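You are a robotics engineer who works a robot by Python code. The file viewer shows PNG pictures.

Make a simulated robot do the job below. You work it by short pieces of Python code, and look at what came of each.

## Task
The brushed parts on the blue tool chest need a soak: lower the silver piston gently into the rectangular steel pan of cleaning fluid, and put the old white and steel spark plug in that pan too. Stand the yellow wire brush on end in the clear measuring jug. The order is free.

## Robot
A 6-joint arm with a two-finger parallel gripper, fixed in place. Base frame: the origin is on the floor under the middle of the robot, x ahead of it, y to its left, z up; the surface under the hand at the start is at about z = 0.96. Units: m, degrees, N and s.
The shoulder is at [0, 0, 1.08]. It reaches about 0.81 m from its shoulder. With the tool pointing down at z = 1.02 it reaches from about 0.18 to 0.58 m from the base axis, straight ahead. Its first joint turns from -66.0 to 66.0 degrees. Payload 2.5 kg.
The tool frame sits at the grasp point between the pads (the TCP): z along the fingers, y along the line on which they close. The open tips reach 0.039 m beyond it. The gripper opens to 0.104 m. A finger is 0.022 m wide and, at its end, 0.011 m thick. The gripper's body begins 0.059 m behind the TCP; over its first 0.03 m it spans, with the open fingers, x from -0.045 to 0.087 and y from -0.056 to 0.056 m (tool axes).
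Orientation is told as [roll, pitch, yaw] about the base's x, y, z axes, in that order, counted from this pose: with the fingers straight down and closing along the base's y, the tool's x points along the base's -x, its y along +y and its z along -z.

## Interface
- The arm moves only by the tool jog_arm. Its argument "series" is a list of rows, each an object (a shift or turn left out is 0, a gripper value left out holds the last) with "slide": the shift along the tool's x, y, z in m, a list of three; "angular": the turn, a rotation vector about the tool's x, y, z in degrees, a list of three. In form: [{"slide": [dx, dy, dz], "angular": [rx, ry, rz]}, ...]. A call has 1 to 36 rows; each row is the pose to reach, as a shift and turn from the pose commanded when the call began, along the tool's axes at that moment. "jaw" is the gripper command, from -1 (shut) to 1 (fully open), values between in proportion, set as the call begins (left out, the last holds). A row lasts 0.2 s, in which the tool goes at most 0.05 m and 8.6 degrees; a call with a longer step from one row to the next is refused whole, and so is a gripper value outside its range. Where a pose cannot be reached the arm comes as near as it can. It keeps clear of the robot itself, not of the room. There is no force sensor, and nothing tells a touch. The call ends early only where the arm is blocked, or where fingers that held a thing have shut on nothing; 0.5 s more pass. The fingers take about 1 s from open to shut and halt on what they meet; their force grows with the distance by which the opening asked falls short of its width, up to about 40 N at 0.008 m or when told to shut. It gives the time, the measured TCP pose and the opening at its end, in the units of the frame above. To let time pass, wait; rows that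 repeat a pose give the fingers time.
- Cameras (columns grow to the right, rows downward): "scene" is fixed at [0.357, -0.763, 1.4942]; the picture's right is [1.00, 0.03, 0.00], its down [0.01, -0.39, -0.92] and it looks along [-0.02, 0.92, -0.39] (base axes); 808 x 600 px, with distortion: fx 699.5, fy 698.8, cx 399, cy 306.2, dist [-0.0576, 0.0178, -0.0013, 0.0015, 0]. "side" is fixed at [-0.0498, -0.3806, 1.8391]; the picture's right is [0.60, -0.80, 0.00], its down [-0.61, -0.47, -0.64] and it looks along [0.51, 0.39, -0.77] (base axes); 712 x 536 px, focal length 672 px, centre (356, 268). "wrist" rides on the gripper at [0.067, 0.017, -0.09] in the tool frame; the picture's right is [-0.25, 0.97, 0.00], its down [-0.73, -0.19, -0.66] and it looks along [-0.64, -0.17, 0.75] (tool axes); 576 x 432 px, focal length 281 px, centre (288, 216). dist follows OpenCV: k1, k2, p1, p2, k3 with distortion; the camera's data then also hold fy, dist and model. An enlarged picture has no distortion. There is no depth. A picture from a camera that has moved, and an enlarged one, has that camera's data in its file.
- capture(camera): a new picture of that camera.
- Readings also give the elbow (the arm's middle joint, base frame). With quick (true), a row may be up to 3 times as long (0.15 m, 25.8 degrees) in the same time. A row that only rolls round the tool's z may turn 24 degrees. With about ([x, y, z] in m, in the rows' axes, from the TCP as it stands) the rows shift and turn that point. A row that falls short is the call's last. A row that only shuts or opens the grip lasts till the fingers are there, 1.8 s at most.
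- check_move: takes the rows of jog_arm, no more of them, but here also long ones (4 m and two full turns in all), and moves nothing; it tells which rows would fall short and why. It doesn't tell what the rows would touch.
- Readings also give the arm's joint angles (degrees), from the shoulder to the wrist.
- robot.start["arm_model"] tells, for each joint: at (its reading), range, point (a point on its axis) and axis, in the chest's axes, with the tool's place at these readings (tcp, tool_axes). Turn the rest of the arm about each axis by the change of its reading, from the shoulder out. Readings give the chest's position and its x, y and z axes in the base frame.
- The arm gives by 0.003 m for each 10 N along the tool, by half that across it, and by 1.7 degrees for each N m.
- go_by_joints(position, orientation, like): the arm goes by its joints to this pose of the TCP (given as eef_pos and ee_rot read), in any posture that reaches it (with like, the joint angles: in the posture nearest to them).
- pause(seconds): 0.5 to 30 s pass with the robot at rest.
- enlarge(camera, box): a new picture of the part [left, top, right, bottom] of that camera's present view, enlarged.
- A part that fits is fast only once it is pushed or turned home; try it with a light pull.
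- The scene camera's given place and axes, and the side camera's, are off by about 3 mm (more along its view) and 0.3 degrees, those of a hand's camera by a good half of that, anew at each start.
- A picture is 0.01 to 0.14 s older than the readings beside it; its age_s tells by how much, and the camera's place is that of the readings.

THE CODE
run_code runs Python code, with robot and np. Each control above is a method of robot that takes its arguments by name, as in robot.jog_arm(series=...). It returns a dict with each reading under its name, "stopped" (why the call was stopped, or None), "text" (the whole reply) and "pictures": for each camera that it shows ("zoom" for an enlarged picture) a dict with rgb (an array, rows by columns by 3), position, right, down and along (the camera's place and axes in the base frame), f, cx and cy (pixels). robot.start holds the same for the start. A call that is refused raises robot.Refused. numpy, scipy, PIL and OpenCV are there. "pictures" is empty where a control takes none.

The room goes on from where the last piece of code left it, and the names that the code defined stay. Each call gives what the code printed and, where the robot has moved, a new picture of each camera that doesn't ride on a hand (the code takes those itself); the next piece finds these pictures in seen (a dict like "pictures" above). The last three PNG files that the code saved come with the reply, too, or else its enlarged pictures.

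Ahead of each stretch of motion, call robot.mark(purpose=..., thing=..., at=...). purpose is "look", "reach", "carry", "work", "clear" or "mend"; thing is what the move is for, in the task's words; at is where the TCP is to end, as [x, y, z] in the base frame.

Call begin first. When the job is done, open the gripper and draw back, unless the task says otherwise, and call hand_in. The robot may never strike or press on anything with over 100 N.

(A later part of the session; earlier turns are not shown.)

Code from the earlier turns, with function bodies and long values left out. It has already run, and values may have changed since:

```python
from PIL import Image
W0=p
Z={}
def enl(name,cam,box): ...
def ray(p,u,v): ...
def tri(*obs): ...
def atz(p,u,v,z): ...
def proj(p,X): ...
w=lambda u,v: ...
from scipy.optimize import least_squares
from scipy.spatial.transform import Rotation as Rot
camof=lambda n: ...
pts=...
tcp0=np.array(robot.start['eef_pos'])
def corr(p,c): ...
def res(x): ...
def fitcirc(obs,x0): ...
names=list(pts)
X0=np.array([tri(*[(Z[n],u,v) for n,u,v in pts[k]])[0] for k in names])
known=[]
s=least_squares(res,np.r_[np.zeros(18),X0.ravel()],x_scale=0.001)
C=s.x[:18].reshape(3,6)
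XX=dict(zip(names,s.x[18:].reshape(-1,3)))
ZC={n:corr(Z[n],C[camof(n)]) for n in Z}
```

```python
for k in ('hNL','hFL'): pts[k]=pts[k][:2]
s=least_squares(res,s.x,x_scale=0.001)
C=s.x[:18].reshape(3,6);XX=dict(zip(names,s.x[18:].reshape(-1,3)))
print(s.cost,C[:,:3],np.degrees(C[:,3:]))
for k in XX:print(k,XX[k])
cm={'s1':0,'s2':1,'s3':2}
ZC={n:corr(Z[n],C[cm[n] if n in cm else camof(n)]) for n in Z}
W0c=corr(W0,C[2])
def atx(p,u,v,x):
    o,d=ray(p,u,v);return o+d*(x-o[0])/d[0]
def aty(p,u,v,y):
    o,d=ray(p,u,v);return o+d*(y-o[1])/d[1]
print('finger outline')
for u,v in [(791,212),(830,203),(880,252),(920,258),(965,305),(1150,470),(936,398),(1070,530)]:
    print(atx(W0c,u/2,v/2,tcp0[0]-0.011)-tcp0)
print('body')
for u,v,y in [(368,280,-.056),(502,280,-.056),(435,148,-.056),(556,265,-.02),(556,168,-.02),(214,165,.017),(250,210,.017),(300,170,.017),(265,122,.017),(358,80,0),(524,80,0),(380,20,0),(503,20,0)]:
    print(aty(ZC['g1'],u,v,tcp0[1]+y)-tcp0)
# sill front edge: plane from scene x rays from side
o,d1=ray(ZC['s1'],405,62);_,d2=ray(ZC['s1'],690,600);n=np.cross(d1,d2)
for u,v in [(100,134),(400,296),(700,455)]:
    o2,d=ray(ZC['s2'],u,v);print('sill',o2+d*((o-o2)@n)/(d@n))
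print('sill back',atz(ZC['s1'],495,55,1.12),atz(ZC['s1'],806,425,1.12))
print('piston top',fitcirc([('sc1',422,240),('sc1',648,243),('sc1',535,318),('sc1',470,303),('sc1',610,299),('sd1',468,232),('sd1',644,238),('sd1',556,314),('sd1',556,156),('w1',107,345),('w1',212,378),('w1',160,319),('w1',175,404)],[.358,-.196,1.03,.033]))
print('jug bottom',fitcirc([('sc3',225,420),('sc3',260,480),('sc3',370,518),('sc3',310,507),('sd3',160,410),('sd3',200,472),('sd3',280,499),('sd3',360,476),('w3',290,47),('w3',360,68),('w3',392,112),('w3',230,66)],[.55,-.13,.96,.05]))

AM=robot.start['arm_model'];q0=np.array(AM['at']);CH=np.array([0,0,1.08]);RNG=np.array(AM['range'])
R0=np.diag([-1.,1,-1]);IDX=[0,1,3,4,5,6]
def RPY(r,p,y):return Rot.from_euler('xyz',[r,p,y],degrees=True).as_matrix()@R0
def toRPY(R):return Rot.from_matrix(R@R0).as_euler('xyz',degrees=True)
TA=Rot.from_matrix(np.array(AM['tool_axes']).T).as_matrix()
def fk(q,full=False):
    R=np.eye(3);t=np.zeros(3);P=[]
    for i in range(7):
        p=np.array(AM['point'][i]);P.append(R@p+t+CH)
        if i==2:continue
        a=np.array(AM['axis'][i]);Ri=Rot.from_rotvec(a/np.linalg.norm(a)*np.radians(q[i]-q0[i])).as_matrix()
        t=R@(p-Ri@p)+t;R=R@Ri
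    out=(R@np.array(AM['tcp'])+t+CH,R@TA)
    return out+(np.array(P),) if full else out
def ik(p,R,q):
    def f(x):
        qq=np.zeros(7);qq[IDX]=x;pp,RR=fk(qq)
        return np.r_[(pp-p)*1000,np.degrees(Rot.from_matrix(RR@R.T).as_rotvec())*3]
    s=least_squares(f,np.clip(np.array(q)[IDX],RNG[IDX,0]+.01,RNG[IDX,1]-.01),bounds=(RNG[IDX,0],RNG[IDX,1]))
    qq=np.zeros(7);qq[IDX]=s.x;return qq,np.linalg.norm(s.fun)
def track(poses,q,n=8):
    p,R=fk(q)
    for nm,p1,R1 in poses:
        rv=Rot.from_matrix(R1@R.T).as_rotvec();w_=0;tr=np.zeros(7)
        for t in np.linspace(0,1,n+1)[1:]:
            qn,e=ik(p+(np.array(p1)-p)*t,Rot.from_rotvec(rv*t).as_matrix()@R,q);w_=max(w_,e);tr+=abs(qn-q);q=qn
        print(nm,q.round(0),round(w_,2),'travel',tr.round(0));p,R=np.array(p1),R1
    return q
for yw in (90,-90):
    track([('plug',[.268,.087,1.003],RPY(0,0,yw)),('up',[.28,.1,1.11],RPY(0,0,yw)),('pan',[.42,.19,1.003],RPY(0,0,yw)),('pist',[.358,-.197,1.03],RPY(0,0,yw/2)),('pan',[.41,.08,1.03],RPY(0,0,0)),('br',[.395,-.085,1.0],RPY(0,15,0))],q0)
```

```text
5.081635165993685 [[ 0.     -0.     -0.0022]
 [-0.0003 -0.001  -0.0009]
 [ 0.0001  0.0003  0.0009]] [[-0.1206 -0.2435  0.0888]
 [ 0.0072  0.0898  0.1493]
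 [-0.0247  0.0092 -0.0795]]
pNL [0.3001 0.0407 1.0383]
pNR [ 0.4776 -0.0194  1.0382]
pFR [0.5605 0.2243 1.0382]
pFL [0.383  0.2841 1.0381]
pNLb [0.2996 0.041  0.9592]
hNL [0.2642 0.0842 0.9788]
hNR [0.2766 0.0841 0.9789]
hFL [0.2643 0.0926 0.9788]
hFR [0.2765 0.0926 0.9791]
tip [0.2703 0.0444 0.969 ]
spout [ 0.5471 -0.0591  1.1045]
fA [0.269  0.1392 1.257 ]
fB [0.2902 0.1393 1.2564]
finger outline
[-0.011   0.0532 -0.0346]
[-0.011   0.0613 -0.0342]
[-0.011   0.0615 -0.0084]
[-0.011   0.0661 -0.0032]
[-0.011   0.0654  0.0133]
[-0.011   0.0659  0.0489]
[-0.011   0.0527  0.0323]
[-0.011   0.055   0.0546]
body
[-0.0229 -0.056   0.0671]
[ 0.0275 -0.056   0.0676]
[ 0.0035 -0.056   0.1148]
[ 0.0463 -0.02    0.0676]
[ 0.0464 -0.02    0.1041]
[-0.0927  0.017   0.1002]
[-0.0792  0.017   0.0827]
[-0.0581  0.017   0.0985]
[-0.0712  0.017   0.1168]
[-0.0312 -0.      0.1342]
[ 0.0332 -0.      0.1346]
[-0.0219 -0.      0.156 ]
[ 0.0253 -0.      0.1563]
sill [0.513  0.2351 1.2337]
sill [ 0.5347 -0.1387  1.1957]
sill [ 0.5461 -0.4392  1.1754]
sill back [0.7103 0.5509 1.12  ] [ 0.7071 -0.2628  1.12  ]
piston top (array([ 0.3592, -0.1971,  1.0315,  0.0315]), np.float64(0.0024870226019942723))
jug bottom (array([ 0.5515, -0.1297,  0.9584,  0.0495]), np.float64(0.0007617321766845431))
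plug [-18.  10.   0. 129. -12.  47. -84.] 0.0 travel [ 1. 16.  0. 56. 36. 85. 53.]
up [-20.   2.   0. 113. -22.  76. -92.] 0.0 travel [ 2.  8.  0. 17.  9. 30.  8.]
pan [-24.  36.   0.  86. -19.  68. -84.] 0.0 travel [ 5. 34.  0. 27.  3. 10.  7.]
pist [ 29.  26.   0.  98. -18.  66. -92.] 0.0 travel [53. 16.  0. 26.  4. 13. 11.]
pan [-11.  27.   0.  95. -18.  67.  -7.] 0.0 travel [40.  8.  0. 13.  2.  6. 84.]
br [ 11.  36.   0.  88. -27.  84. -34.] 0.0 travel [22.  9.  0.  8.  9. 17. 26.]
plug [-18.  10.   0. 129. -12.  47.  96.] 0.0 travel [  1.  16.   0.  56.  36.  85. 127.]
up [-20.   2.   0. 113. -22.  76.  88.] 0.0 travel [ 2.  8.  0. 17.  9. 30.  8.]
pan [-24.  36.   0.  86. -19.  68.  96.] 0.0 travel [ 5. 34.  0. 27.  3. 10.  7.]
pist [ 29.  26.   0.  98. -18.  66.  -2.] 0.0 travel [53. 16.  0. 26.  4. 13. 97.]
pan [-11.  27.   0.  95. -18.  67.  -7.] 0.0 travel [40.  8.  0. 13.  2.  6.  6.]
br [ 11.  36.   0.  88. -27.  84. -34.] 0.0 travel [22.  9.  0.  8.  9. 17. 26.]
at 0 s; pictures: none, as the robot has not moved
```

```python
o,d1=ray(ZC['s1'],405,62);_,d2=ray(ZC['s1'],690,600);n=np.cross(d1,d2)
for u,v in [(500,552),(905,487),(20,630)]:
    o2,d=ray(W0c,u/2,v/2);print('sill',o2+d*((o-o2)@n)/(d@n))
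RZ=lambda a:Rot.from_euler('z',a,degrees=True).as_matrix()
RY=lambda a:Rot.from_euler('y',a,degrees=True).as_matrix()
RX=lambda a:Rot.from_euler('x',a,degrees=True).as_matrix()
def boxpts(x,y,z,st=0.004):
    g=[np.linspace(a,b,max(2,int((b-a)/st)+1)) for a,b in(x,y,z)]
    P=np.stack(np.meshgrid(*g,indexing='ij'),-1);m=np.ones(P.shape[:3],bool);m[1:-1,1:-1,1:-1]=False
    return P[m]
def cylpts(r,z0,z1):
    return np.array([[r*np.cos(a),r*np.sin(a),z] for a in np.linspace(0,6.283,40) for z in np.arange(z0,z1,0.005)])
BODY=np.vstack([boxpts((-.027,.027),(-.056,.056),(-.115,-.059)),boxpts((-.046,-.025),(-.025,.025),(-.106,-.066)),boxpts((.055,.094),(-.005,.042),(-.12,-.078)),cylpts(.036,-.145,-.105),cylpts(.034,-.25,-.145)])
def fingers(g):
    F=np.vstack([boxpts((-.011,.011),(g/2,g/2+.011),(0.005,.039),.002),boxpts((-.012,.012),(g/2,g/2+.015),(-.058,0.005),.003)])
    return np.vstack([F,F*[1,-1,1]])
JUG=np.array([.550,-.130]);ZT=0.959
def djug(P):
    r=np.linalg.norm(P[:,:2]-JUG,axis=1);a=np.array([.0495,ZT]);b=np.array([.059,1.104])
    Q=np.c_[r,P[:,2]];t=np.clip((Q-a)@(b-a)/((b-a)@(b-a)),0,1);return np.linalg.norm(Q-a-t[:,None]*(b-a),axis=1).min()
PAN=np.array([XX[k][:2] for k in('pNL','pNR','pFR','pFL')])-0.001
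def dpan(P):
    out=9
    for i in range(4):
        a,b=PAN[i],PAN[(i+1)%4];t=np.clip((P[:,:2]-a)@(b-a)/((b-a)@(b-a)),0,1)
        h=np.linalg.norm(P[:,:2]-a-t[:,None]*(b-a),axis=1);out=min(out,np.hypot(h,np.maximum(P[:,2]-1.04,0)).min())
    return out
def clr(p,R,g):
    B=BODY@R.T+p;F=fingers(g)@R.T+p
    return dict(jugB=round(djug(B),4),jugF=round(djug(F),4),panB=round(dpan(B),4),panF=round(dpan(F),4),zmin=round(F[:,2].min(),4),xmax=round(max(B[:,0].max(),F[:,0].max()),3))
print('plug',clr(np.array([.269,.087,1.001]),RPY(0,0,90),.04))
head=np.array([.209,-.091,.966])
qb=np.array([11,36,0,88,-27,84,-34.])
for al,xt in((15,.385),(20,.375),(25,.362)):
    Rg=RPY(0,al,0);tip=np.array([xt,-.084,ZT+.002+.011*np.sin(np.radians(al))]);pg=tip-Rg[:,2]*.039
    print(al,xt,pg,{k:float(v) for k,v in clr(pg,Rg,.035).items()})
    qg,_=ik(pg,Rg,qb)
    for nm,L in(('far',RY(17)),('side',RX(-17))):
      for yw in(-60,-35,-13,15,40):
        M=RZ(yw)@L@RY(-90);pr=np.r_[JUG,ZT+.005]+M@(pg-head);Rr=M@Rg
        print('  ',nm,yw,pr,{k:float(v) for k,v in clr(pr,Rr,.03).items()})
        if al==20: track([('     lift',pg+[0,0,.1],Rg),('     above',pr+[0,0,.16],Rr),('     in',pr,Rr)],qg,n=6)
```

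```text
sill [ 0.6176 -0.0773  1.0566]
sill [0.6161 0.2841 1.0605]
sill [ 0.6185 -0.6515  1.0529]
plug {'jugB': np.float64(0.2355), 'jugF': np.float64(0.2636), 'panB': np.float64(0.02), 'panF': np.float64(0.0067), 'zmin': np.float64(0.962), 'xmax': np.float64(0.325)}
15 0.385 [ 0.3951 -0.084   1.0015] {'jugB': 0.0274, 'jugF': 0.0731, 'panB': 0.0232, 'panF': 0.0482, 'zmin': 0.961, 'xmax': 0.493}
   far -60 [ 0.5663 -0.1442  1.1523] {'jugB': 0.0363, 'jugF': 0.0184, 'panB': 0.083, 'panF': 0.1643, 'zmin': 1.1224, 'xmax': 0.608}
   far -35 [ 0.5708 -0.136   1.1523] {'jugB': 0.0363, 'jugF': 0.0184, 'panB': 0.0789, 'panF': 0.1597, 'zmin': 1.1224, 'xmax': 0.618}
   far -13 [ 0.5715 -0.1278  1.1523] {'jugB': 0.0363, 'jugF': 0.0184, 'panB': 0.0847, 'panF': 0.1546, 'zmin': 1.1224, 'xmax': 0.615}
   far 15 [ 0.5679 -0.1179  1.1523] {'jugB': 0.0363, 'jugF': 0.0184, 'panB': 0.1185, 'panF': 0.1461, 'zmin': 1.1224, 'xmax': 0.612}
   far 40 [ 0.5612 -0.1115  1.1523] {'jugB': 0.0363, 'jugF': 0.0184, 'panB': 0.1503, 'panF': 0.1324, 'zmin': 1.1224, 'xmax': 0.608}
   side -60 [ 0.5852 -0.0687  1.1399] {'jugB': 0.0563, 'jugF': 0.0157, 'panB': 0.0394, 'panF': 0.125, 'zmin': 1.1125, 'xmax': 0.627}
   side -35 [ 0.556  -0.0596  1.1399] {'jugB': 0.0563, 'jugF': 0.0157, 'panB': 0.0203, 'panF': 0.1023, 'zmin': 1.1125, 'xmax': 0.603}
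   side -13 [ 0.5291 -0.0625  1.1399] {'jugB': 0.0563, 'jugF': 0.0157, 'panB': 0.0242, 'panF': 0.0919, 'zmin': 1.1125, 'xmax': 0.574}
   side 15 [ 0.4999 -0.0802  1.1399] {'jugB': 0.0563, 'jugF': 0.0157, 'panB': 0.0848, 'panF': 0.0883, 'zmin': 1.1125, 'xmax': 0.545}
   side 40 [ 0.4835 -0.106   1.1399] {'jugB': 0.0563, 'jugF': 0.0157, 'panB': 0.13, 'panF': 0.09, 'zmin': 1.1125, 'xmax': 0.53}
20 0.375 [ 0.3883 -0.084   1.0014] {'jugB': 0.027, 'jugF': 0.0755, 'panB': 0.0223, 'panF': 0.0489, 'zmin': 0.961, 'xmax': 0.506}
   far -60 [ 0.5653 -0.1426  1.1459] {'jugB': 0.0413, 'jugF': 0.0107, 'panB': 0.0845, 'panF': 0.163, 'zmin': 1.1136, 'xmax': 0.607}
     lift [ 10.  32.   0.  73. -42. 115. -48.] 0.0 travel [ 0.  6.  0. 11. 11. 24. 12.]
     above [ -0.  42.   0.  27. -74.  98.  25.] 0.0 travel [11. 19.  0. 46. 34. 27. 73.]
     in [ -0.  36.   0.  72. -75.  65.  70.] 0.0 travel [ 0.  8.  0. 45.  6. 33. 45.]
   far -35 [ 0.5692 -0.1349  1.1459] {'jugB': 0.0413, 'jugF': 0.0107, 'panB': 0.081, 'panF': 0.1581, 'zmin': 1.1136, 'xmax': 0.615}
     lift [ 10.  32.   0.  73. -42. 115. -48.] 0.0 travel [ 0.  6.  0. 11. 11. 24. 12.]
     above [  5.  27.   0.  55. -47.  63.  21.] 0.0 travel [ 6. 10.  0. 19. 18. 52. 69.]
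     in [  5.  28.   0.  87. -65.  33.  64.] 0.0 travel [ 0.  5.  0. 32. 19. 30. 44.]
   far -13 [ 0.5697 -0.1274  1.1459] {'jugB': 0.0413, 'jugF': 0.0107, 'panB': 0.0881, 'panF': 0.1513, 'zmin': 1.1136, 'xmax': 0.612}
     lift [ 10.  32.   0.  73. -42. 115. -48.] 0.0 travel [ 0.  6.  0. 11. 11. 24. 12.]
     above [ 12.  23.   0.  61. -14.  51. -12.] 0.0 travel [ 2. 10.  0. 12. 28. 65. 36.]
     in [12. 25.  0. 92. -5. 12. -0.] 0.0 travel [ 0.  5.  0. 31.  8. 39. 12.]
   far 15 [ 0.5661 -0.1184  1.1459] {'jugB': 0.0413, 'jugF': 0.0107, 'panB': 0.1229, 'panF': 0.1406, 'zmin': 1.1136, 'xmax': 0.609}
     lift [ 10.  32.   0.  73. -42. 115. -48.] 0.0 travel [ 0.  6.  0. 11. 11. 24. 12.]
     above [ 22.  27.   0.  54.  16.  67. -63.] 0.0 travel [11.  9.  0. 19. 58. 48. 15.]
     in [ 22.  28.   0.  86.  49.  39. -89.] 0.0 travel [ 0.  5.  0. 32. 33. 28. 26.]
   far 40 [ 0.5597 -0.1127  1.1459] {'jugB': 0.0413, 'jugF': 0.0107, 'panB': 0.15, 'panF': 0.1261, 'zmin': 1.1136, 'xmax': 0.605}
     lift [ 10.  32.   0.  73. -42. 115. -48.] 0.0 travel [ 0.  6.  0. 11. 11. 24. 12.]
     above [ 27.  44.   0.  23.  14. 105. -91.] 0.0 travel [17. 19.  0. 50. 56. 20. 43.]
     in [  27.   37.    0.   71.   37.   72. -111.] 0.0 travel [ 0.  9.  0. 48. 23. 33. 20.]
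   side -60 [ 0.5835 -0.0698  1.1335] {'jugB': 0.056, 'jugF': 0.008, 'panB': 0.0424, 'panF': 0.1237, 'zmin': 1.1032, 'xmax': 0.624}
     lift [ 10.  32.   0.  73. -42. 115. -48.] 0.0 travel [ 0.  6.  0. 11. 11. 24. 12.]
     above [-12.  45.   0.  36. -99.  99.  30.] 0.0 travel [23. 23.  0. 37. 58. 31. 78.]
     in [ -12.   46.    0.   68. -101.   86.   67.] 0.0 travel [ 0.  6.  0. 31.  3. 13. 38.]
   side -35 [ 0.5549 -0.0613  1.1335] {'jugB': 0.056, 'jugF': 0.008, 'panB': 0.0235, 'panF': 0.101, 'zmin': 1.1032, 'xmax': 0.602}
     lift [ 10.  32.   0.  73. -42. 115. -48.] 0.0 travel [ 0.  6.  0. 11. 11. 24. 12.]
     above [-10.  21.   0.  79. -89.  58.  53.] 0.0 travel [ 20.  18.   0.   7.  53.  57. 101.]
     in [ -10.   30.    0.  100. -115.   56.   94.] 0.0 travel [ 0.  9.  0. 21. 27.  5. 41.]
   side -13 [ 0.5288 -0.0644  1.1335] {'jugB': 0.056, 'jugF': 0.008, 'panB': 0.026, 'panF': 0.0885, 'zmin': 1.1032, 'xmax': 0.574}
     lift [ 10.  32.   0.  73. -42. 115. -48.] 0.0 travel [ 0.  6.  0. 11. 11. 24. 12.]
     above [  0.   8.   0.  96. -79.  22.  55.] 0.0 travel [ 10.  25.   0.  23.  61.  94. 103.]
     in [   0.   20.    0.  117. -154.   37.  128.] 0.0 travel [ 0. 12.  0. 21. 75. 17. 72.]
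   side 15 [ 0.5005 -0.0821  1.1335] {'jugB': 0.056, 'jugF': 0.008, 'panB': 0.0842, 'panF': 0.0834, 'zmin': 1.1032, 'xmax': 0.546}
     lift [ 10.  32.   0.  73. -42. 115. -48.] 0.0 travel [ 0.  6.  0. 11. 11. 24. 12.]
     above [  20.    5.    0.  100.   70.   33. -113.] 0.0 travel [ 10.  28.   0.  27. 111.  83.  74.]
     in [  21.   17.    0.  119.  116.   42. -172.] 5.6 travel [ 0. 12.  0. 20. 46. 11. 59.]
   side 40 [ 0.4849 -0.1075  1.1335] {'jugB': 0.056, 'jugF': 0.008, 'panB': 0.1299, 'panF': 0.0849, 'zmin': 1.1032, 'xmax': 0.532}
     lift [ 10.  32.   0.  73. -42. 115. -48.] 0.0 travel [ 0.  6.  0. 11. 11. 24. 12.]
     above [  34.   16.    0.   86.   52.   77. -134.] 0.0 travel [24. 25.  0. 16. 94. 55. 86.]
     in [  34.   26.    0.  106.   70.   72. -167.] 0.0 travel [ 0. 10.  0. 21. 18.  5. 32.]
25 0.362 [ 0.3785 -0.084   1.001 ] {'jugB': 0.0302, 'jugF': 0.0813, 'panB': 0.0231, 'panF': 0.0503, 'zmin': 0.961, 'xmax': 0.515}
   far -60 [ 0.5641 -0.1404  1.1363] {'jugB': 0.0439, 'jugF': 0.0062, 'panB': 0.0838, 'panF': 0.1584, 'zmin': 1.102, 'xmax': 0.605}
   far -35 [ 0.5672 -0.1335  1.1363] {'jugB': 0.0439, 'jugF': 0.0062, 'panB': 0.0807, 'panF': 0.153, 'zmin': 1.102, 'xmax': 0.612}
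   far -13 [ 0.5672 -0.1268  1.1363] {'jugB': 0.0439, 'jugF': 0.0062, 'panB': 0.0891, 'panF': 0.1449, 'zmin': 1.102, 'xmax': 0.609}
   far 15 [ 0.5637 -0.1191  1.1363] {'jugB': 0.0439, 'jugF': 0.0062, 'panB': 0.1254, 'panF': 0.1332, 'zmin': 1.102, 'xmax': 0.606}
   far 40 [ 0.5578 -0.1143  1.1363] {'jugB': 0.0439, 'jugF': 0.0062, 'panB': 0.1471, 'panF': 0.1185, 'zmin': 1.102, 'xmax': 0.602}
   side -60 [ 0.5812 -0.0716  1.124 ] {'jugB': 0.0532, 'jugF': 0.0046, 'panB': 0.0404, 'panF': 0.1192, 'zmin': 1.0911, 'xmax': 0.621}
   side -35 [ 0.5536 -0.0639  1.124 ] {'jugB': 0.0532, 'jugF': 0.0046, 'panB': 0.025, 'panF': 0.0972, 'zmin': 1.0911, 'xmax': 0.6}
   side -13 [ 0.5286 -0.0673  1.124 ] {'jugB': 0.0532, 'jugF': 0.0046, 'panB': 0.0259, 'panF': 0.0823, 'zmin': 1.0911, 'xmax': 0.573}
   side 15 [ 0.5016 -0.0847  1.124 ] {'jugB': 0.0532, 'jugF': 0.0046, 'panB': 0.0812, 'panF': 0.0769, 'zmin': 1.0911, 'xmax': 0.547}
   side 40 [ 0.487  -0.1094  1.124 ] {'jugB': 0.0532, 'jugF': 0.0046, 'panB': 0.1281, 'panF': 0.0794, 'zmin': 1.0911, 'xmax': 0.535}
at 0 s; pictures: none, as the robot has not moved
```

```python
from scipy.spatial.transform import Slerp
CMD=[np.array([0.2783,0.0853,1.296]),RPY(0.1,-0.07,-0.05)]
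def blend(W,rad):
    W=[np.array(w,float) for w in W];out=[W[0]]
    def line(a,b):
        n=max(2,int(np.linalg.norm(b-a)/0.0005));return list(a+(b-a)*np.linspace(0,1,n)[1:,None])
    for i in range(1,len(W)-1):
        a,b,c=W[i-1:i+2];la,lc=np.linalg.norm(a-b),np.linalg.norm(c-b);r=rad[i-1] if hasattr(rad,'__len__') else rad
        ra=min(r,la*(.999 if i==1 else .5));rc=min(r,lc*(.999 if i==len(W)-2 else .5))
        A=b+(a-b)/la*ra;Cc=b+(c-b)/lc*rc
        if np.linalg.norm(A-out[-1])>1e-6: out+=line(out[-1],A)
        t=np.linspace(0,1,200)[1:,None];out+=list((1-t)**2*A+2*t*(1-t)*b+t**2*Cc)
    out+=line(out[-1],W[-1]);return np.array(out)
def timeit(P,Rs,v=0.2,wv=38,acc=0.35,slow_end=None,slow_start=None):
    dl=np.linalg.norm(np.diff(P,axis=0),axis=1);da=np.degrees((Rs[1:]*Rs[:-1].inv()).magnitude())
    ds=np.maximum(np.maximum(dl,da/wv*v),1e-7);S=np.r_[0,np.cumsum(ds)];V=np.full(len(S),float(v));V[0]=V[-1]=0
    if slow_end:V[S>S[-1]-slow_end[0]]=np.minimum(V[S>S[-1]-slow_end[0]],slow_end[1])
    if slow_start:V[S<slow_start[0]]=np.minimum(V[S<slow_start[0]],slow_start[1])
    for i in range(1,len(S)):V[i]=min(V[i],np.sqrt(V[i-1]**2+2*acc*ds[i-1]))
    for i in range(len(S)-2,-1,-1):V[i]=min(V[i],np.sqrt(V[i+1]**2+2*acc*ds[i]))
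    T=np.r_[0,np.cumsum(2*ds/(V[1:]+V[:-1]))];n=int(np.ceil(T[-1]/0.2));ts=np.minimum(np.linspace(0,T[-1],n+1)[1:],T[-1])
    PP=np.stack([np.interp(ts,T,P[:,k]) for k in range(3)],1);return list(zip(PP,Slerp(T,Rs)(ts).as_matrix()))
def plan(W,R1=None,rad=0.05,rot=(0,1),**kw):
    P=blend([CMD[0]]+list(W),rad);L=np.r_[0,np.cumsum(np.linalg.norm(np.diff(P,axis=0),axis=1))];L/=L[-1]
    R1=CMD[1] if R1 is None else R1
    u=np.clip((L-rot[0])/(rot[1]-rot[0]),0,1);u=.5*u+.5*u*u*(3-2*u)
    Rs=Slerp([0,1],Rot.from_matrix([CMD[1],R1]))(np.clip(u,0,1));return timeit(P,Rs,**kw)
def rows(poses):
    p0,Rr=CMD
    return [{'slide':[float(x) for x in Rr.T@(p-p0)],'angular':[float(x) for x in np.degrees(Rot.from_matrix(Rr.T@R).as_rotvec())]} for p,R in poses]
LAST=robot.start
def go(poses,gap=None,jaw=None):
    global LAST
    kw={}
    if gap is not None:kw['jaw']=float(2*gap/0.104-1)
    if jaw is not None:kw['jaw']=jaw
    r=robot.jog_arm(series=rows(poses),**kw);LAST=r
    CMD[0],CMD[1]=np.array(poses[-1][0]),poses[-1][1]
    print(len(poses),'rows; cmd',CMD[0],toRPY(CMD[1]).round(1),'stopped',r['stopped']);print(r['text']);return r
def hold(n=1):return [(CMD[0].copy(),CMD[1].copy())]*n
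def minclr(poses,g):
    cs=[clr(p,R,g) for p,R in poses];return {k:float((max if k=='xmax' else min)(c[k] for c in cs)) for k in cs[0]}
def wrist(name='wr'):
    p=robot.capture(camera='wrist')['pictures']['wrist'];Z[name]=p
    Image.fromarray(p['rgb']).resize((1152,864),Image.LANCZOS).save(name+'.png');return p
def enl(name,cam,box):
    p=robot.enlarge(camera=cam,box=[int(b) for b in box])['pictures']['zoom'];Z[name]=p
    ZC[name]=p if cam=='wrist' else corr(p,C[0 if cam=='scene' else 1]);Image.fromarray(p['rgb']).save(name+'.png');return p
ps=plan([[.269,.087,1.11],[.269,.087,1.055]],RPY(0,0,90),rot=(0,.92))
print(minclr(ps,.038));ck=robot.check_move(series=rows(ps));print(ck['text'])
robot.mark(purpose='reach',thing='old white and steel spark plug',at=[.269,.087,1.001])
go(ps,gap=.038)
wrist('wa');enl('ea','scene',[300,320,420,440]);enl('eb','side',[190,280,310,400])
```

```text
{'jugB': 0.2357, 'jugF': 0.2595, 'panB': 0.074, 'panF': 0.0117, 'zmin': 1.016, 'xmax': 0.333}
every row is in reach
16 rows; cmd [0.269 0.087 1.055] [ 0.  0. 90.] stopped None
clock: 3.6
eef_pos: [0.2698, 0.0879, 1.0548]
ee_rot: [0.2, 0.1, 89.9]
finger_gap: 0.038
joint angles: [-18.1, 4.5, 0.0, 123.0, -16.7, 61.7, -88.5]
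elbow: [0.0506, 0.0177, 1.4078]
joints allow a turn about the tool's z of: [260.0, -80.0]
chest position: [0.0004, -0.0, 1.0799]
chest axes: [[1.0, 0.0, 0.0], [0.0, 1.0, 0.0], [0.0, 0.0, 1.0]]
at 4 s; pictures: scene, side, wa.png, ea.png, eb.png
```

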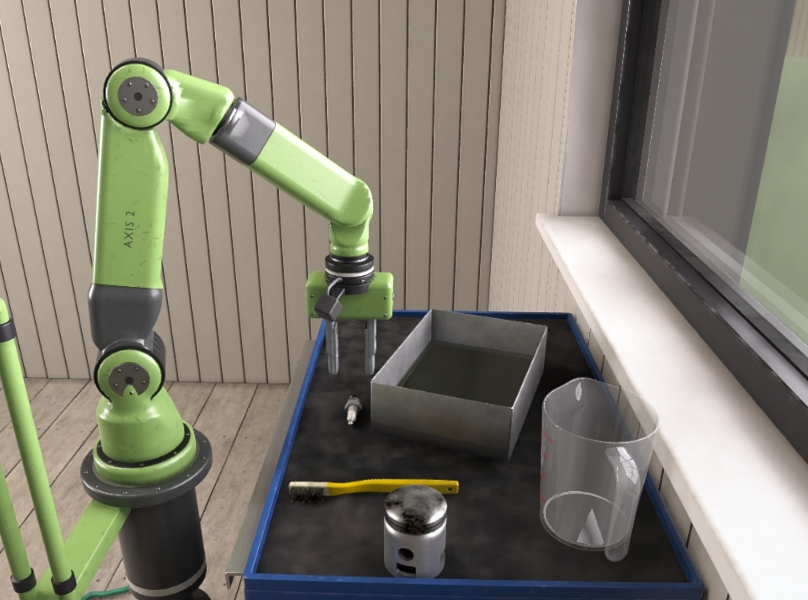

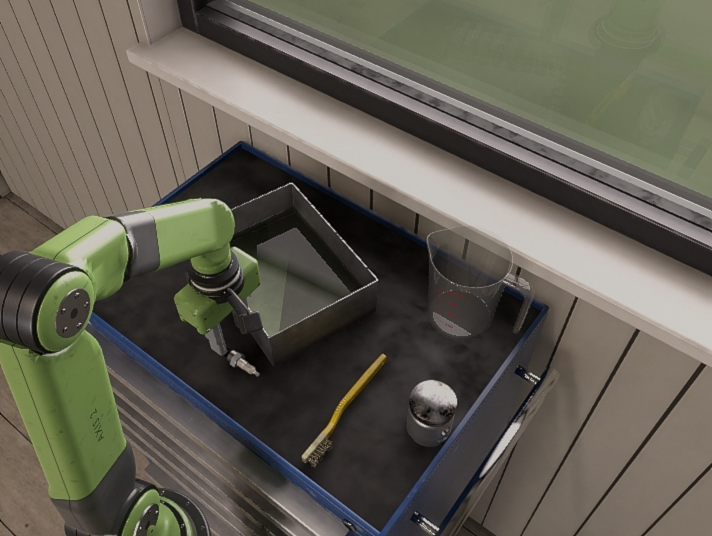

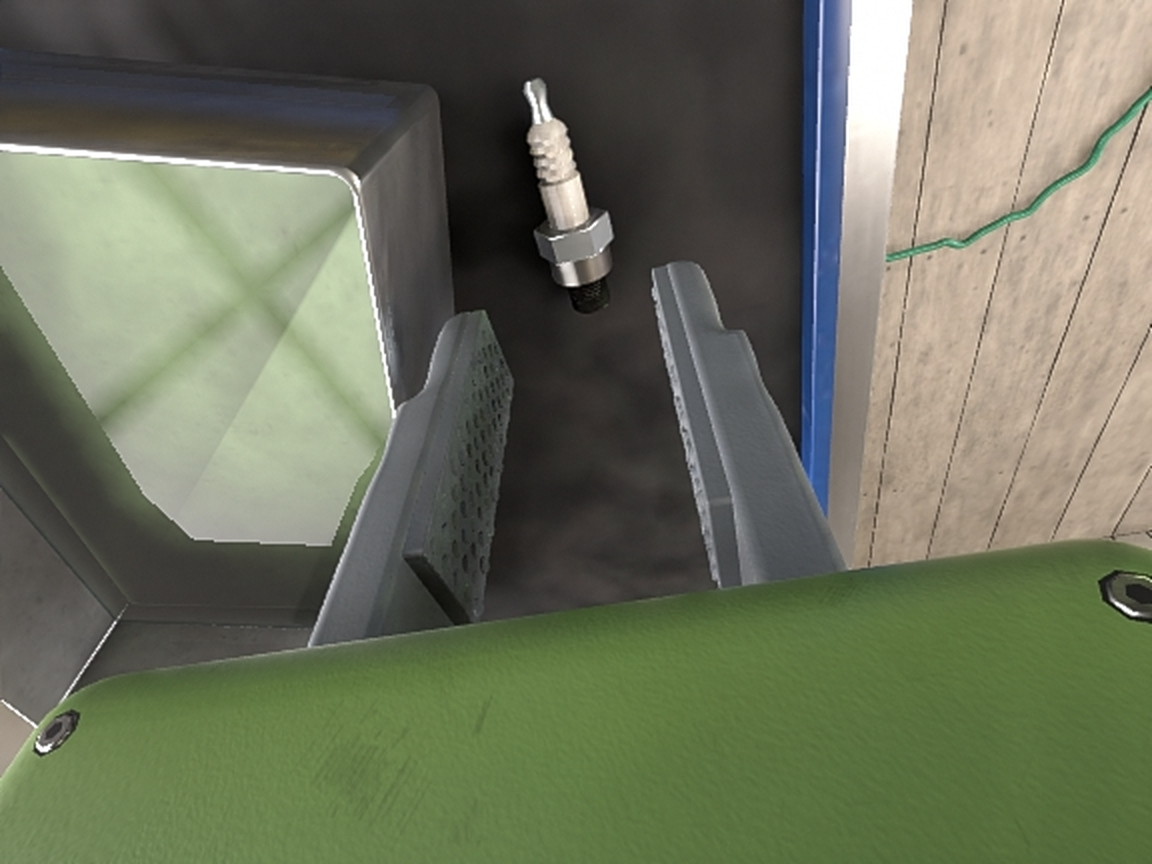

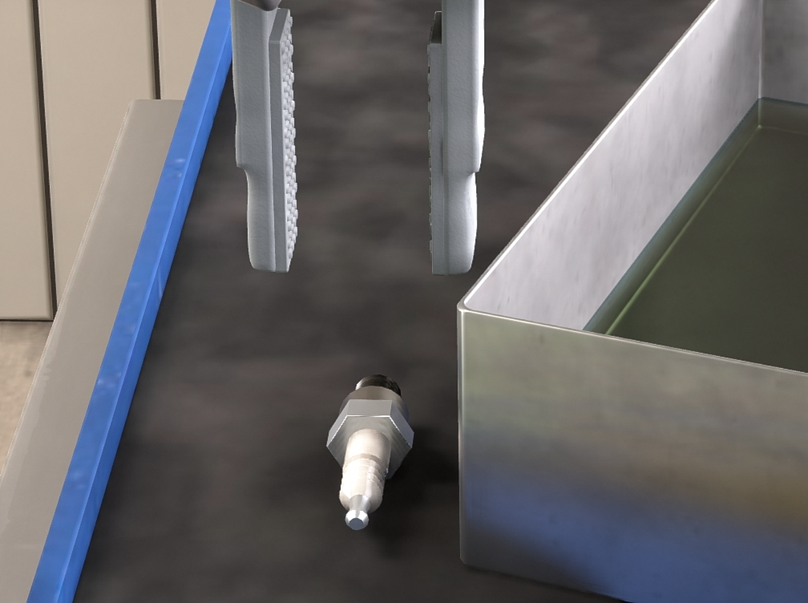

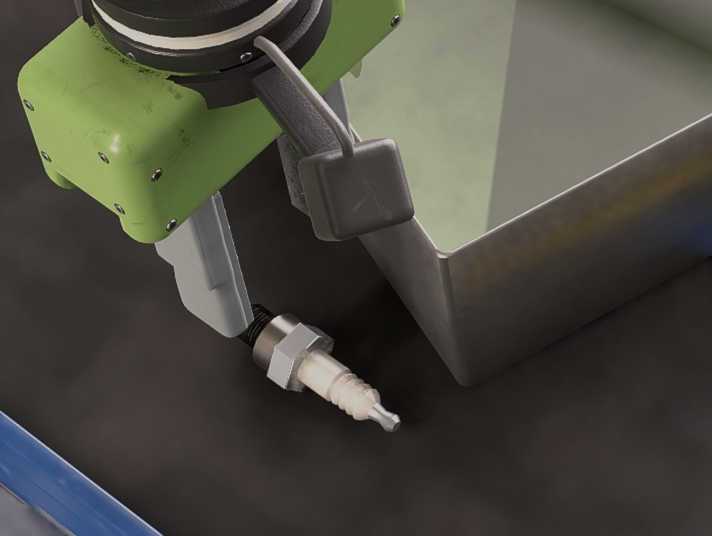

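```python
wa=Z['wa']
print('hex near corners',tri((ZC['p1'],326,215),(ZC['p2'],284,254),(wa,592/2,229/2)),tri((ZC['p1'],429,216),(ZC['p2'],347,194),(wa,551/2,240/2)))
print('wrist only',atz(wa,592/2,229/2,.979),atz(wa,551/2,240/2,.979),atz(wa,535/2,82/2,.969))
print('wrist-wrist',tri((Z['p3'],328,277),(wa,551/2,240/2)))
print('left finger tip',tri((ZC['ea'],288,272),(ZC['eb'],250,324)),tri((ZC['ea'],288,272),(wa,652/2,269/2)),aty(ZC['ea'],288,272,.078))
print('right finger tip',tri((ZC['ea'],432,274),(wa,485/2,311/2)),aty(ZC['ea'],432,274,.078),aty(ZC['ea'],484,130,.078))
print('pan rim',atz(wa,393/2,410/2,1.039),atz(wa,357/2,180/2,1.039))
```

```text
hex near corners (array([0.2643, 0.084 , 0.9789]), [0.0001, 0.0002, 0.0002]) (array([0.2766, 0.0839, 0.979 ]), [0.0002, 0.0004, 0.0005])
wrist only [0.2644 0.0838 0.979 ] [0.2772 0.0839 0.979 ] [0.2705 0.0448 0.969 ]
wrist-wrist (array([0.2772, 0.0841, 0.9784]), [0.0001, 0.0001])
left finger tip (array([0.2491, 0.0793, 1.0264]), [0.0008, 0.0008]) (array([0.2502, 0.0772, 1.0281]), [0.0002, 0.0002]) [0.2499 0.078  1.0277]
right finger tip (array([0.2896, 0.0775, 1.0281]), [0.0001, 0.0001]) [0.2895 0.078  1.0278] [0.3042 0.078  1.0721]
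pan rim [0.3174 0.0918 1.039 ] [0.2993 0.0416 1.039 ]
at 4 s; pictures: none, as the robot has not moved
```

```python
print(wa['position'],LAST['eef_pos'])
enl('ec','scene',[280,250,420,385]);enl('ed','scene',[310,295,395,350]);enl('ee','wrist',[140,110,440,335])
```

```text
[0.2532 0.0207 1.1457] [0.2698, 0.0879, 1.0548]
at 4 s; pictures: ec.png, ed.png, ee.png
```

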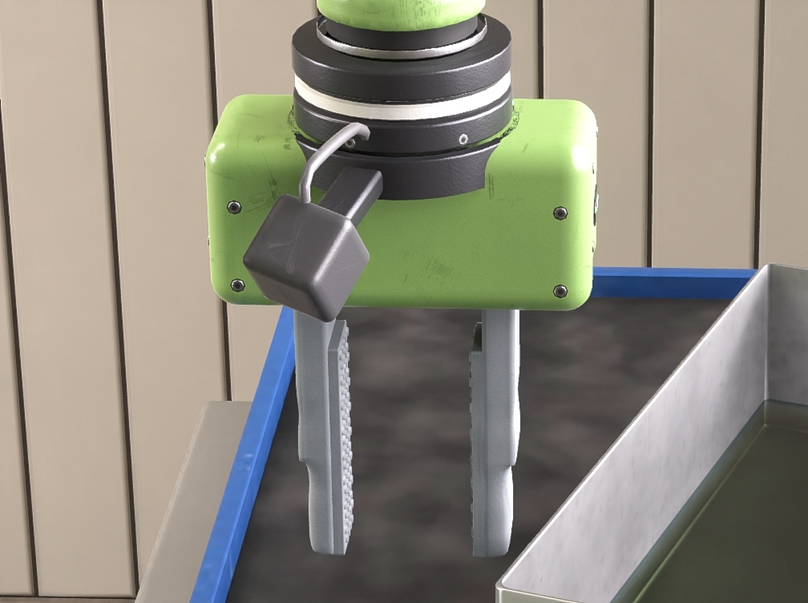

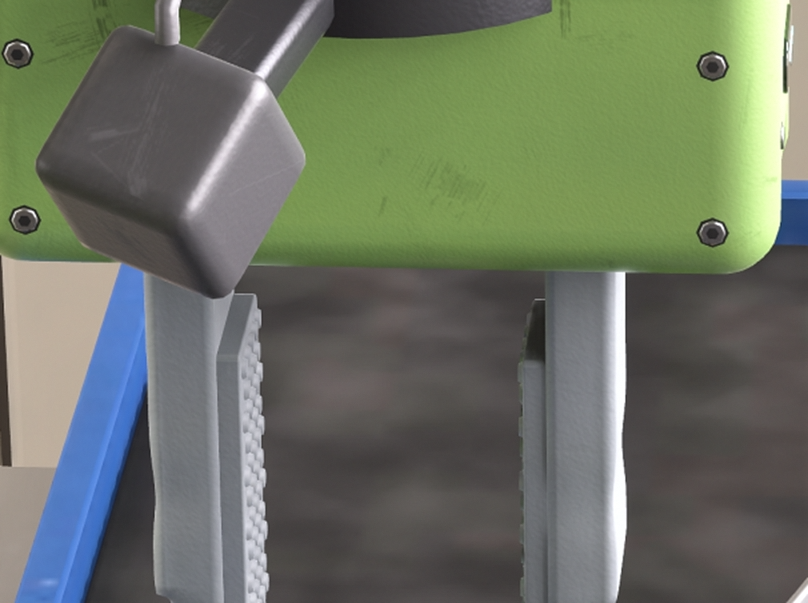

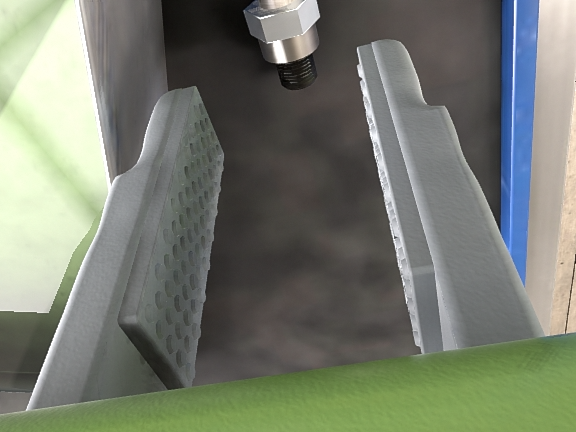

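```python
t=np.array(LAST['eef_pos'])
print('body bottom',aty(ZC['ec'],450,309,t[1]-.021)-t, 'right end',aty(ZC['ec'],597,230,t[1]-.018)-t)
print('pad top',aty(ZC['ec'],335,348,t[1]-.011)-t,'tip',aty(ZC['ec'],340,555,t[1]-.011)-t)
print('open: tip',aty(ZC['g1'],478,484,tcp0[1]+.052)-tcp0,'pad top',aty(ZC['g1'],478,324,tcp0[1]+.052)-tcp0,'body bottom',aty(ZC['g1'],390,296,tcp0[1]-.052)-tcp0)
# tool-frame wrist camera
def tocam_tool(p,r):
    R=RPY(*r['ee_rot']);q=dict(p);q['position']=R.T@(p['position']-np.array(r['eef_pos']))
    for k in('right','down','along'):q[k]=R.T@p[k]
    return q
T0=tocam_tool(W0,robot.start);Ta=tocam_tool(wa,LAST);print(T0['position'],Ta['position'])
print('open',atx(T0,791/2,212/2,.011),atx(T0,371/2,316/2,.011),atx(T0,936/2,398/2,.011),atx(T0,257/2,526/2,.011))
print('.038',atx(T0,652/2,269/2,.011),atx(T0,485/2,311/2,.011),atx(T0,712/2,499/2,.011),atx(T0,421/2,551/2,.011))
```

```text
body bottom [ 0.015  -0.021   0.0614] right end [ 0.058 -0.018  0.086]
pad top [-0.0205 -0.011   0.0436] tip [-0.0212 -0.011  -0.0267]
open: tip [ 0.0089  0.052  -0.0389] pad top [0.01   0.052  0.0313] body bottom [-0.0153 -0.052   0.0606]
[ 0.0663  0.0182 -0.0896] [ 0.0674  0.0168 -0.0907]
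open [0.011  0.0531 0.0362] [ 0.011  -0.0491  0.0359] [ 0.011   0.0526 -0.0311] [ 0.011  -0.0488 -0.0315]
.038 [0.011  0.0209 0.0248] [ 0.011  -0.0172  0.0239] [ 0.011   0.0216 -0.0418] [ 0.011  -0.0179 -0.0423]
at 4 s; pictures: none, as the robot has not moved
```

```python
go(plan([[.2697,.087,.9872]],v=.1,acc=.2),gap=.031)
wrist('wb');enl('ea','scene',[290,325,420,445]);enl('eb','scene',[325,390,385,435])
```

```text
6 rows; cmd [0.2697 0.087  0.9872] [ 0.  0. 90.] stopped None
clock: 5.2
eef_pos: [0.2702, 0.0876, 0.9876]
ee_rot: [0.2, 0.2, 89.9]
finger_gap: 0.0305
joint angles: [-18.1, 12.9, 0.0, 130.2, -11.3, 43.1, -83.0]
elbow: [0.0938, 0.031, 1.3916]
joints allow a turn about the tool's z of: [250.0, -90.0]
chest position: [0.0004, -0.0, 1.0799]
chest axes: [[1.0, 0.0, 0.0], [0.0, 1.0, 0.0], [0.0, 0.0, 1.0]]
at 5 s; pictures: scene, side, wb.png, ea.png, eb.png
```

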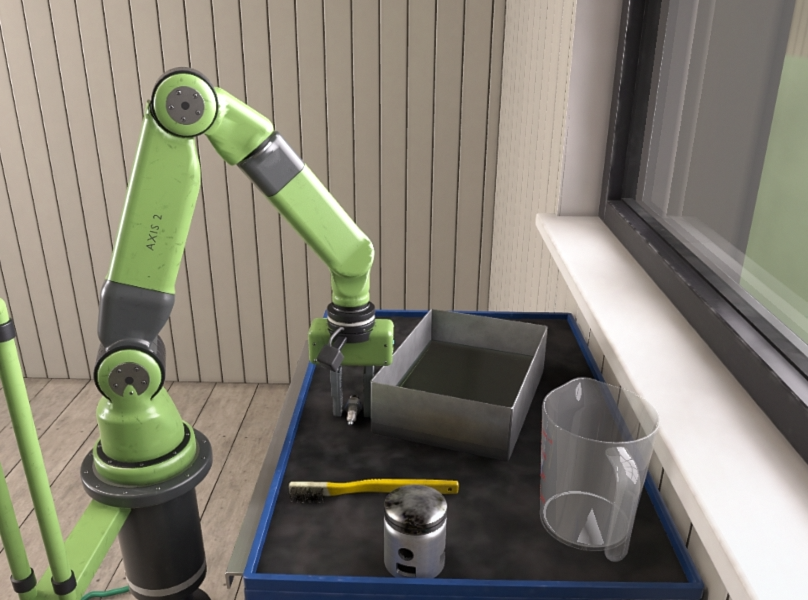

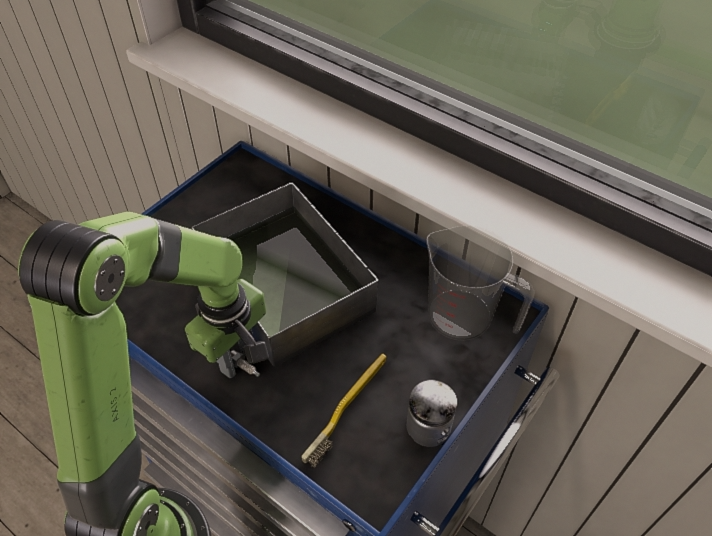

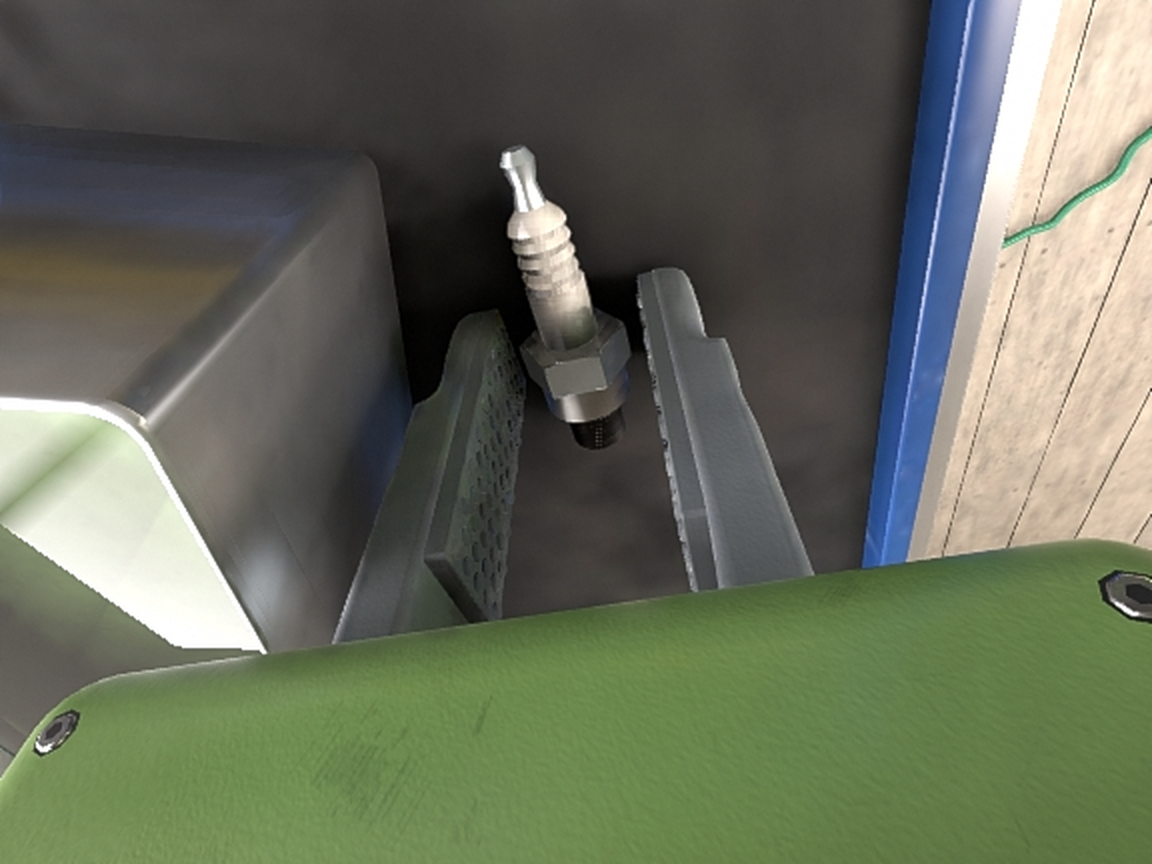

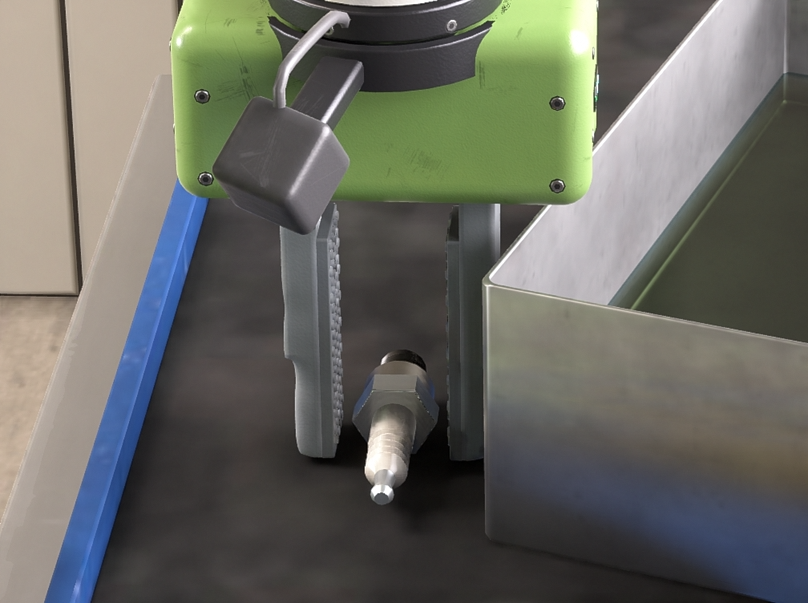

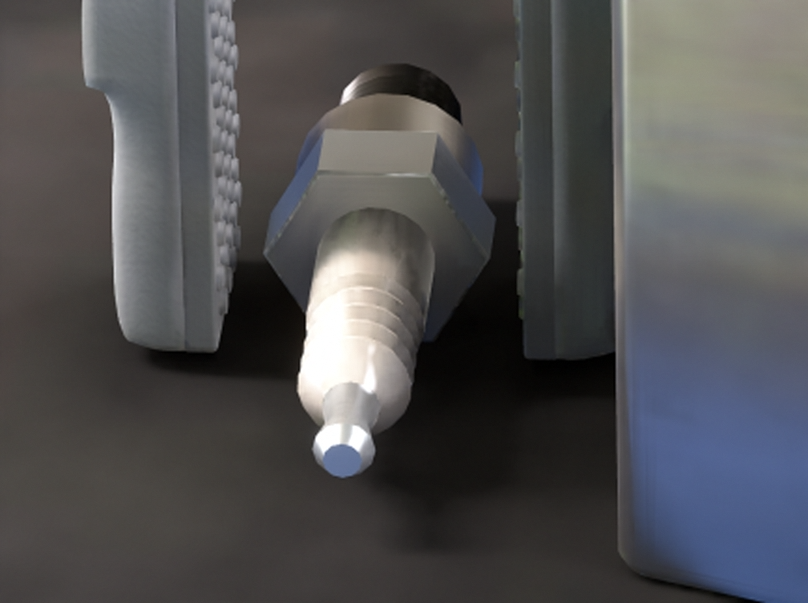

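```python
print('.0305',atx(T0,638/2,276/2,.011),atx(T0,498/2,309/2,.011),atx(T0,682/2,512/2,.011),atx(T0,443/2,555/2,.011))
print(tri((ZC['eb'],216,352),(Z['wb'],638/2,276/2)),aty(ZC['eb'],216,352,.0775))
go([(CMD[0]+[0,0,-.0005],CMD[1])]+[(CMD[0]+[0,0,-.001],CMD[1])]*2,jaw=-1)
wrist('wc');enl('eb','scene',[325,390,385,435])
```

```text
.0305 [0.011  0.0177 0.0231] [ 0.011  -0.0141  0.0233] [ 0.011   0.0176 -0.043 ] [ 0.011  -0.0145 -0.0436]
(array([0.2526, 0.0804, 0.9586]), [0.0008, 0.0008]) [0.2537 0.0775 0.9606]
3 rows; cmd [0.2697 0.087  0.9862] [ 0.  0. 90.] stopped None
clock: 6.4
eef_pos: [0.2702, 0.0876, 0.9873]
ee_rot: [0.2, 0.1, 89.9]
finger_gap: 0.0243
joint angles: [-18.1, 13.0, 0.0, 130.2, -11.3, 43.0, -83.0]
elbow: [0.0938, 0.031, 1.3916]
joints allow a turn about the tool's z of: [250.0, -90.0]
chest position: [0.0004, -0.0, 1.0799]
chest axes: [[1.0, 0.0, 0.0], [0.0, 1.0, 0.0], [0.0, 0.0, 1.0]]
at 6 s; pictures: scene, side, wc.png, eb.png
```

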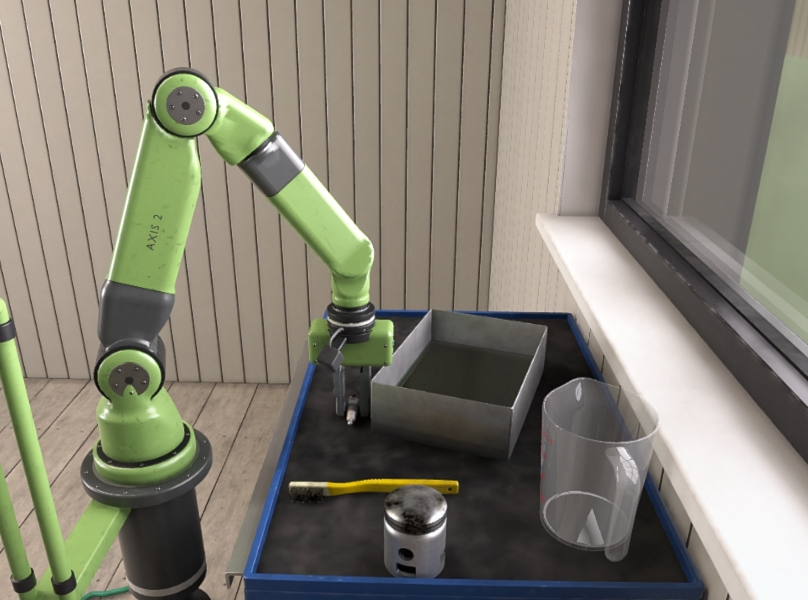

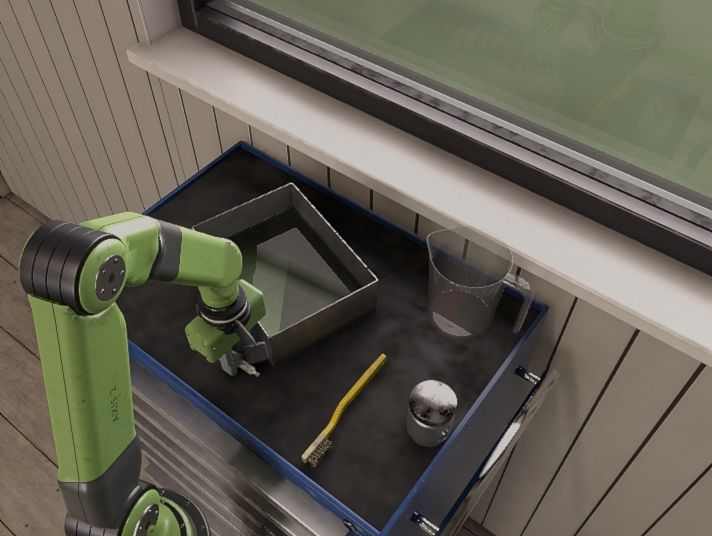

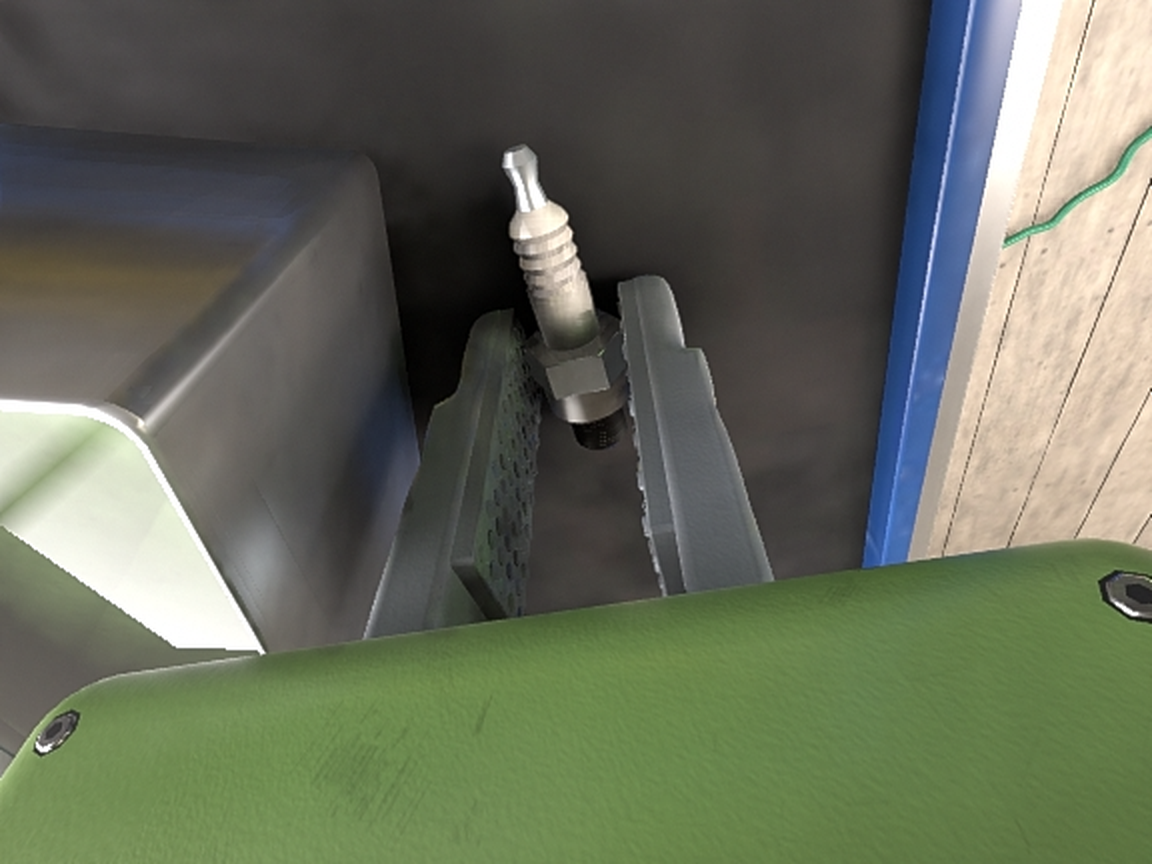

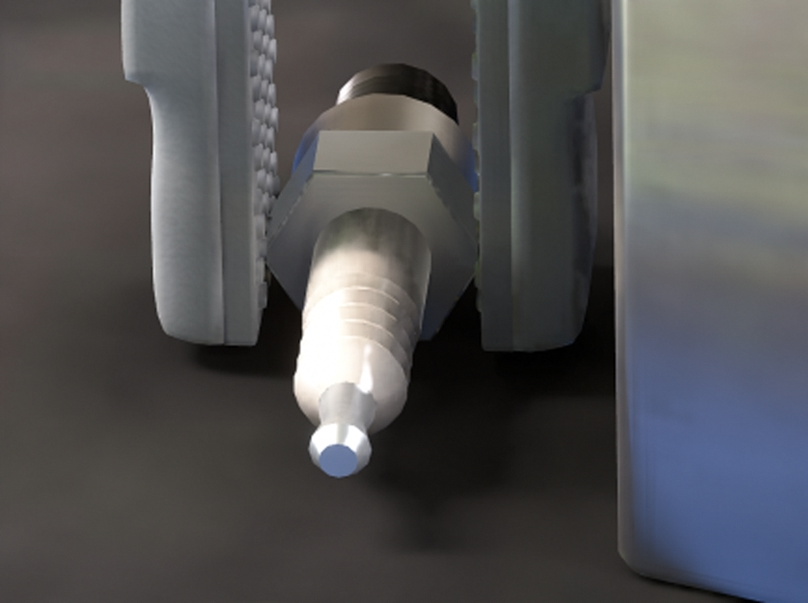

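```python
print('.0243',atx(T0,619/2,283/2,.011),atx(T0,514/2,309/2,.011),atx(T0,654/2,527/2,.011),atx(T0,470/2,560/2,.011))
tiplen=lambda g:0.039-0.18*(0.104-g)
def fingers(g):
    F=np.vstack([boxpts((-.011,.011),(g/2,g/2+.011),(0.005,.039),.002),boxpts((-.012,.012),(g/2,g/2+.015),(-.058,0.005),.003)])+[0,0,tiplen(g)-.039]
    return np.vstack([F,F*[1,-1,1]])
tgt=[.449,.192,.9895]
ps=plan([[.2697,.087,1.13],[.449,.192,1.13],tgt],RPY(0,0,75),rad=[.05,.08],rot=(.25,.75),slow_end=(.035,.05),slow_start=(.01,.06))
print(minclr(ps,.0243),robot.check_move(series=rows(ps))['text'])
robot.mark(purpose='carry',thing='old white and steel spark plug',at=tgt)
go(ps)
wrist('wd');enl('ea','scene',[360,250,570,460]);enl('eb','side',[180,150,390,370])
```

```text
.0243 [0.011  0.0134 0.022 ] [ 0.011  -0.0101  0.0215] [ 0.011   0.0139 -0.0447] [ 0.011  -0.0104 -0.0451]
{'jugB': 0.2006, 'jugF': 0.2459, 'panB': 0.0117, 'panF': 0.0135, 'zmin': 0.9648, 'xmax': 0.51} every row is in reach
17 rows; cmd [0.449  0.192  0.9895] [ 0.  0. 75.] stopped None
clock: 10.1
eef_pos: [0.4504, 0.1915, 0.9911]
ee_rot: [0.1, 0.0, 75.0]
finger_gap: 0.0243
joint angles: [-23.1, 41.8, 0.0, 77.5, -19.7, 71.5, -71.6]
elbow: [0.2205, 0.0938, 1.3087]
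joints allow a turn about the tool's z of: [240.0, -100.0]
chest position: [0.0003, -0.0, 1.0799]
chest axes: [[1.0, 0.0, 0.0001], [0.0, 1.0, 0.0001], [-0.0001, -0.0001, 1.0]]
at 10 s; pictures: scene, side, wd.png, ea.png, eb.png
```

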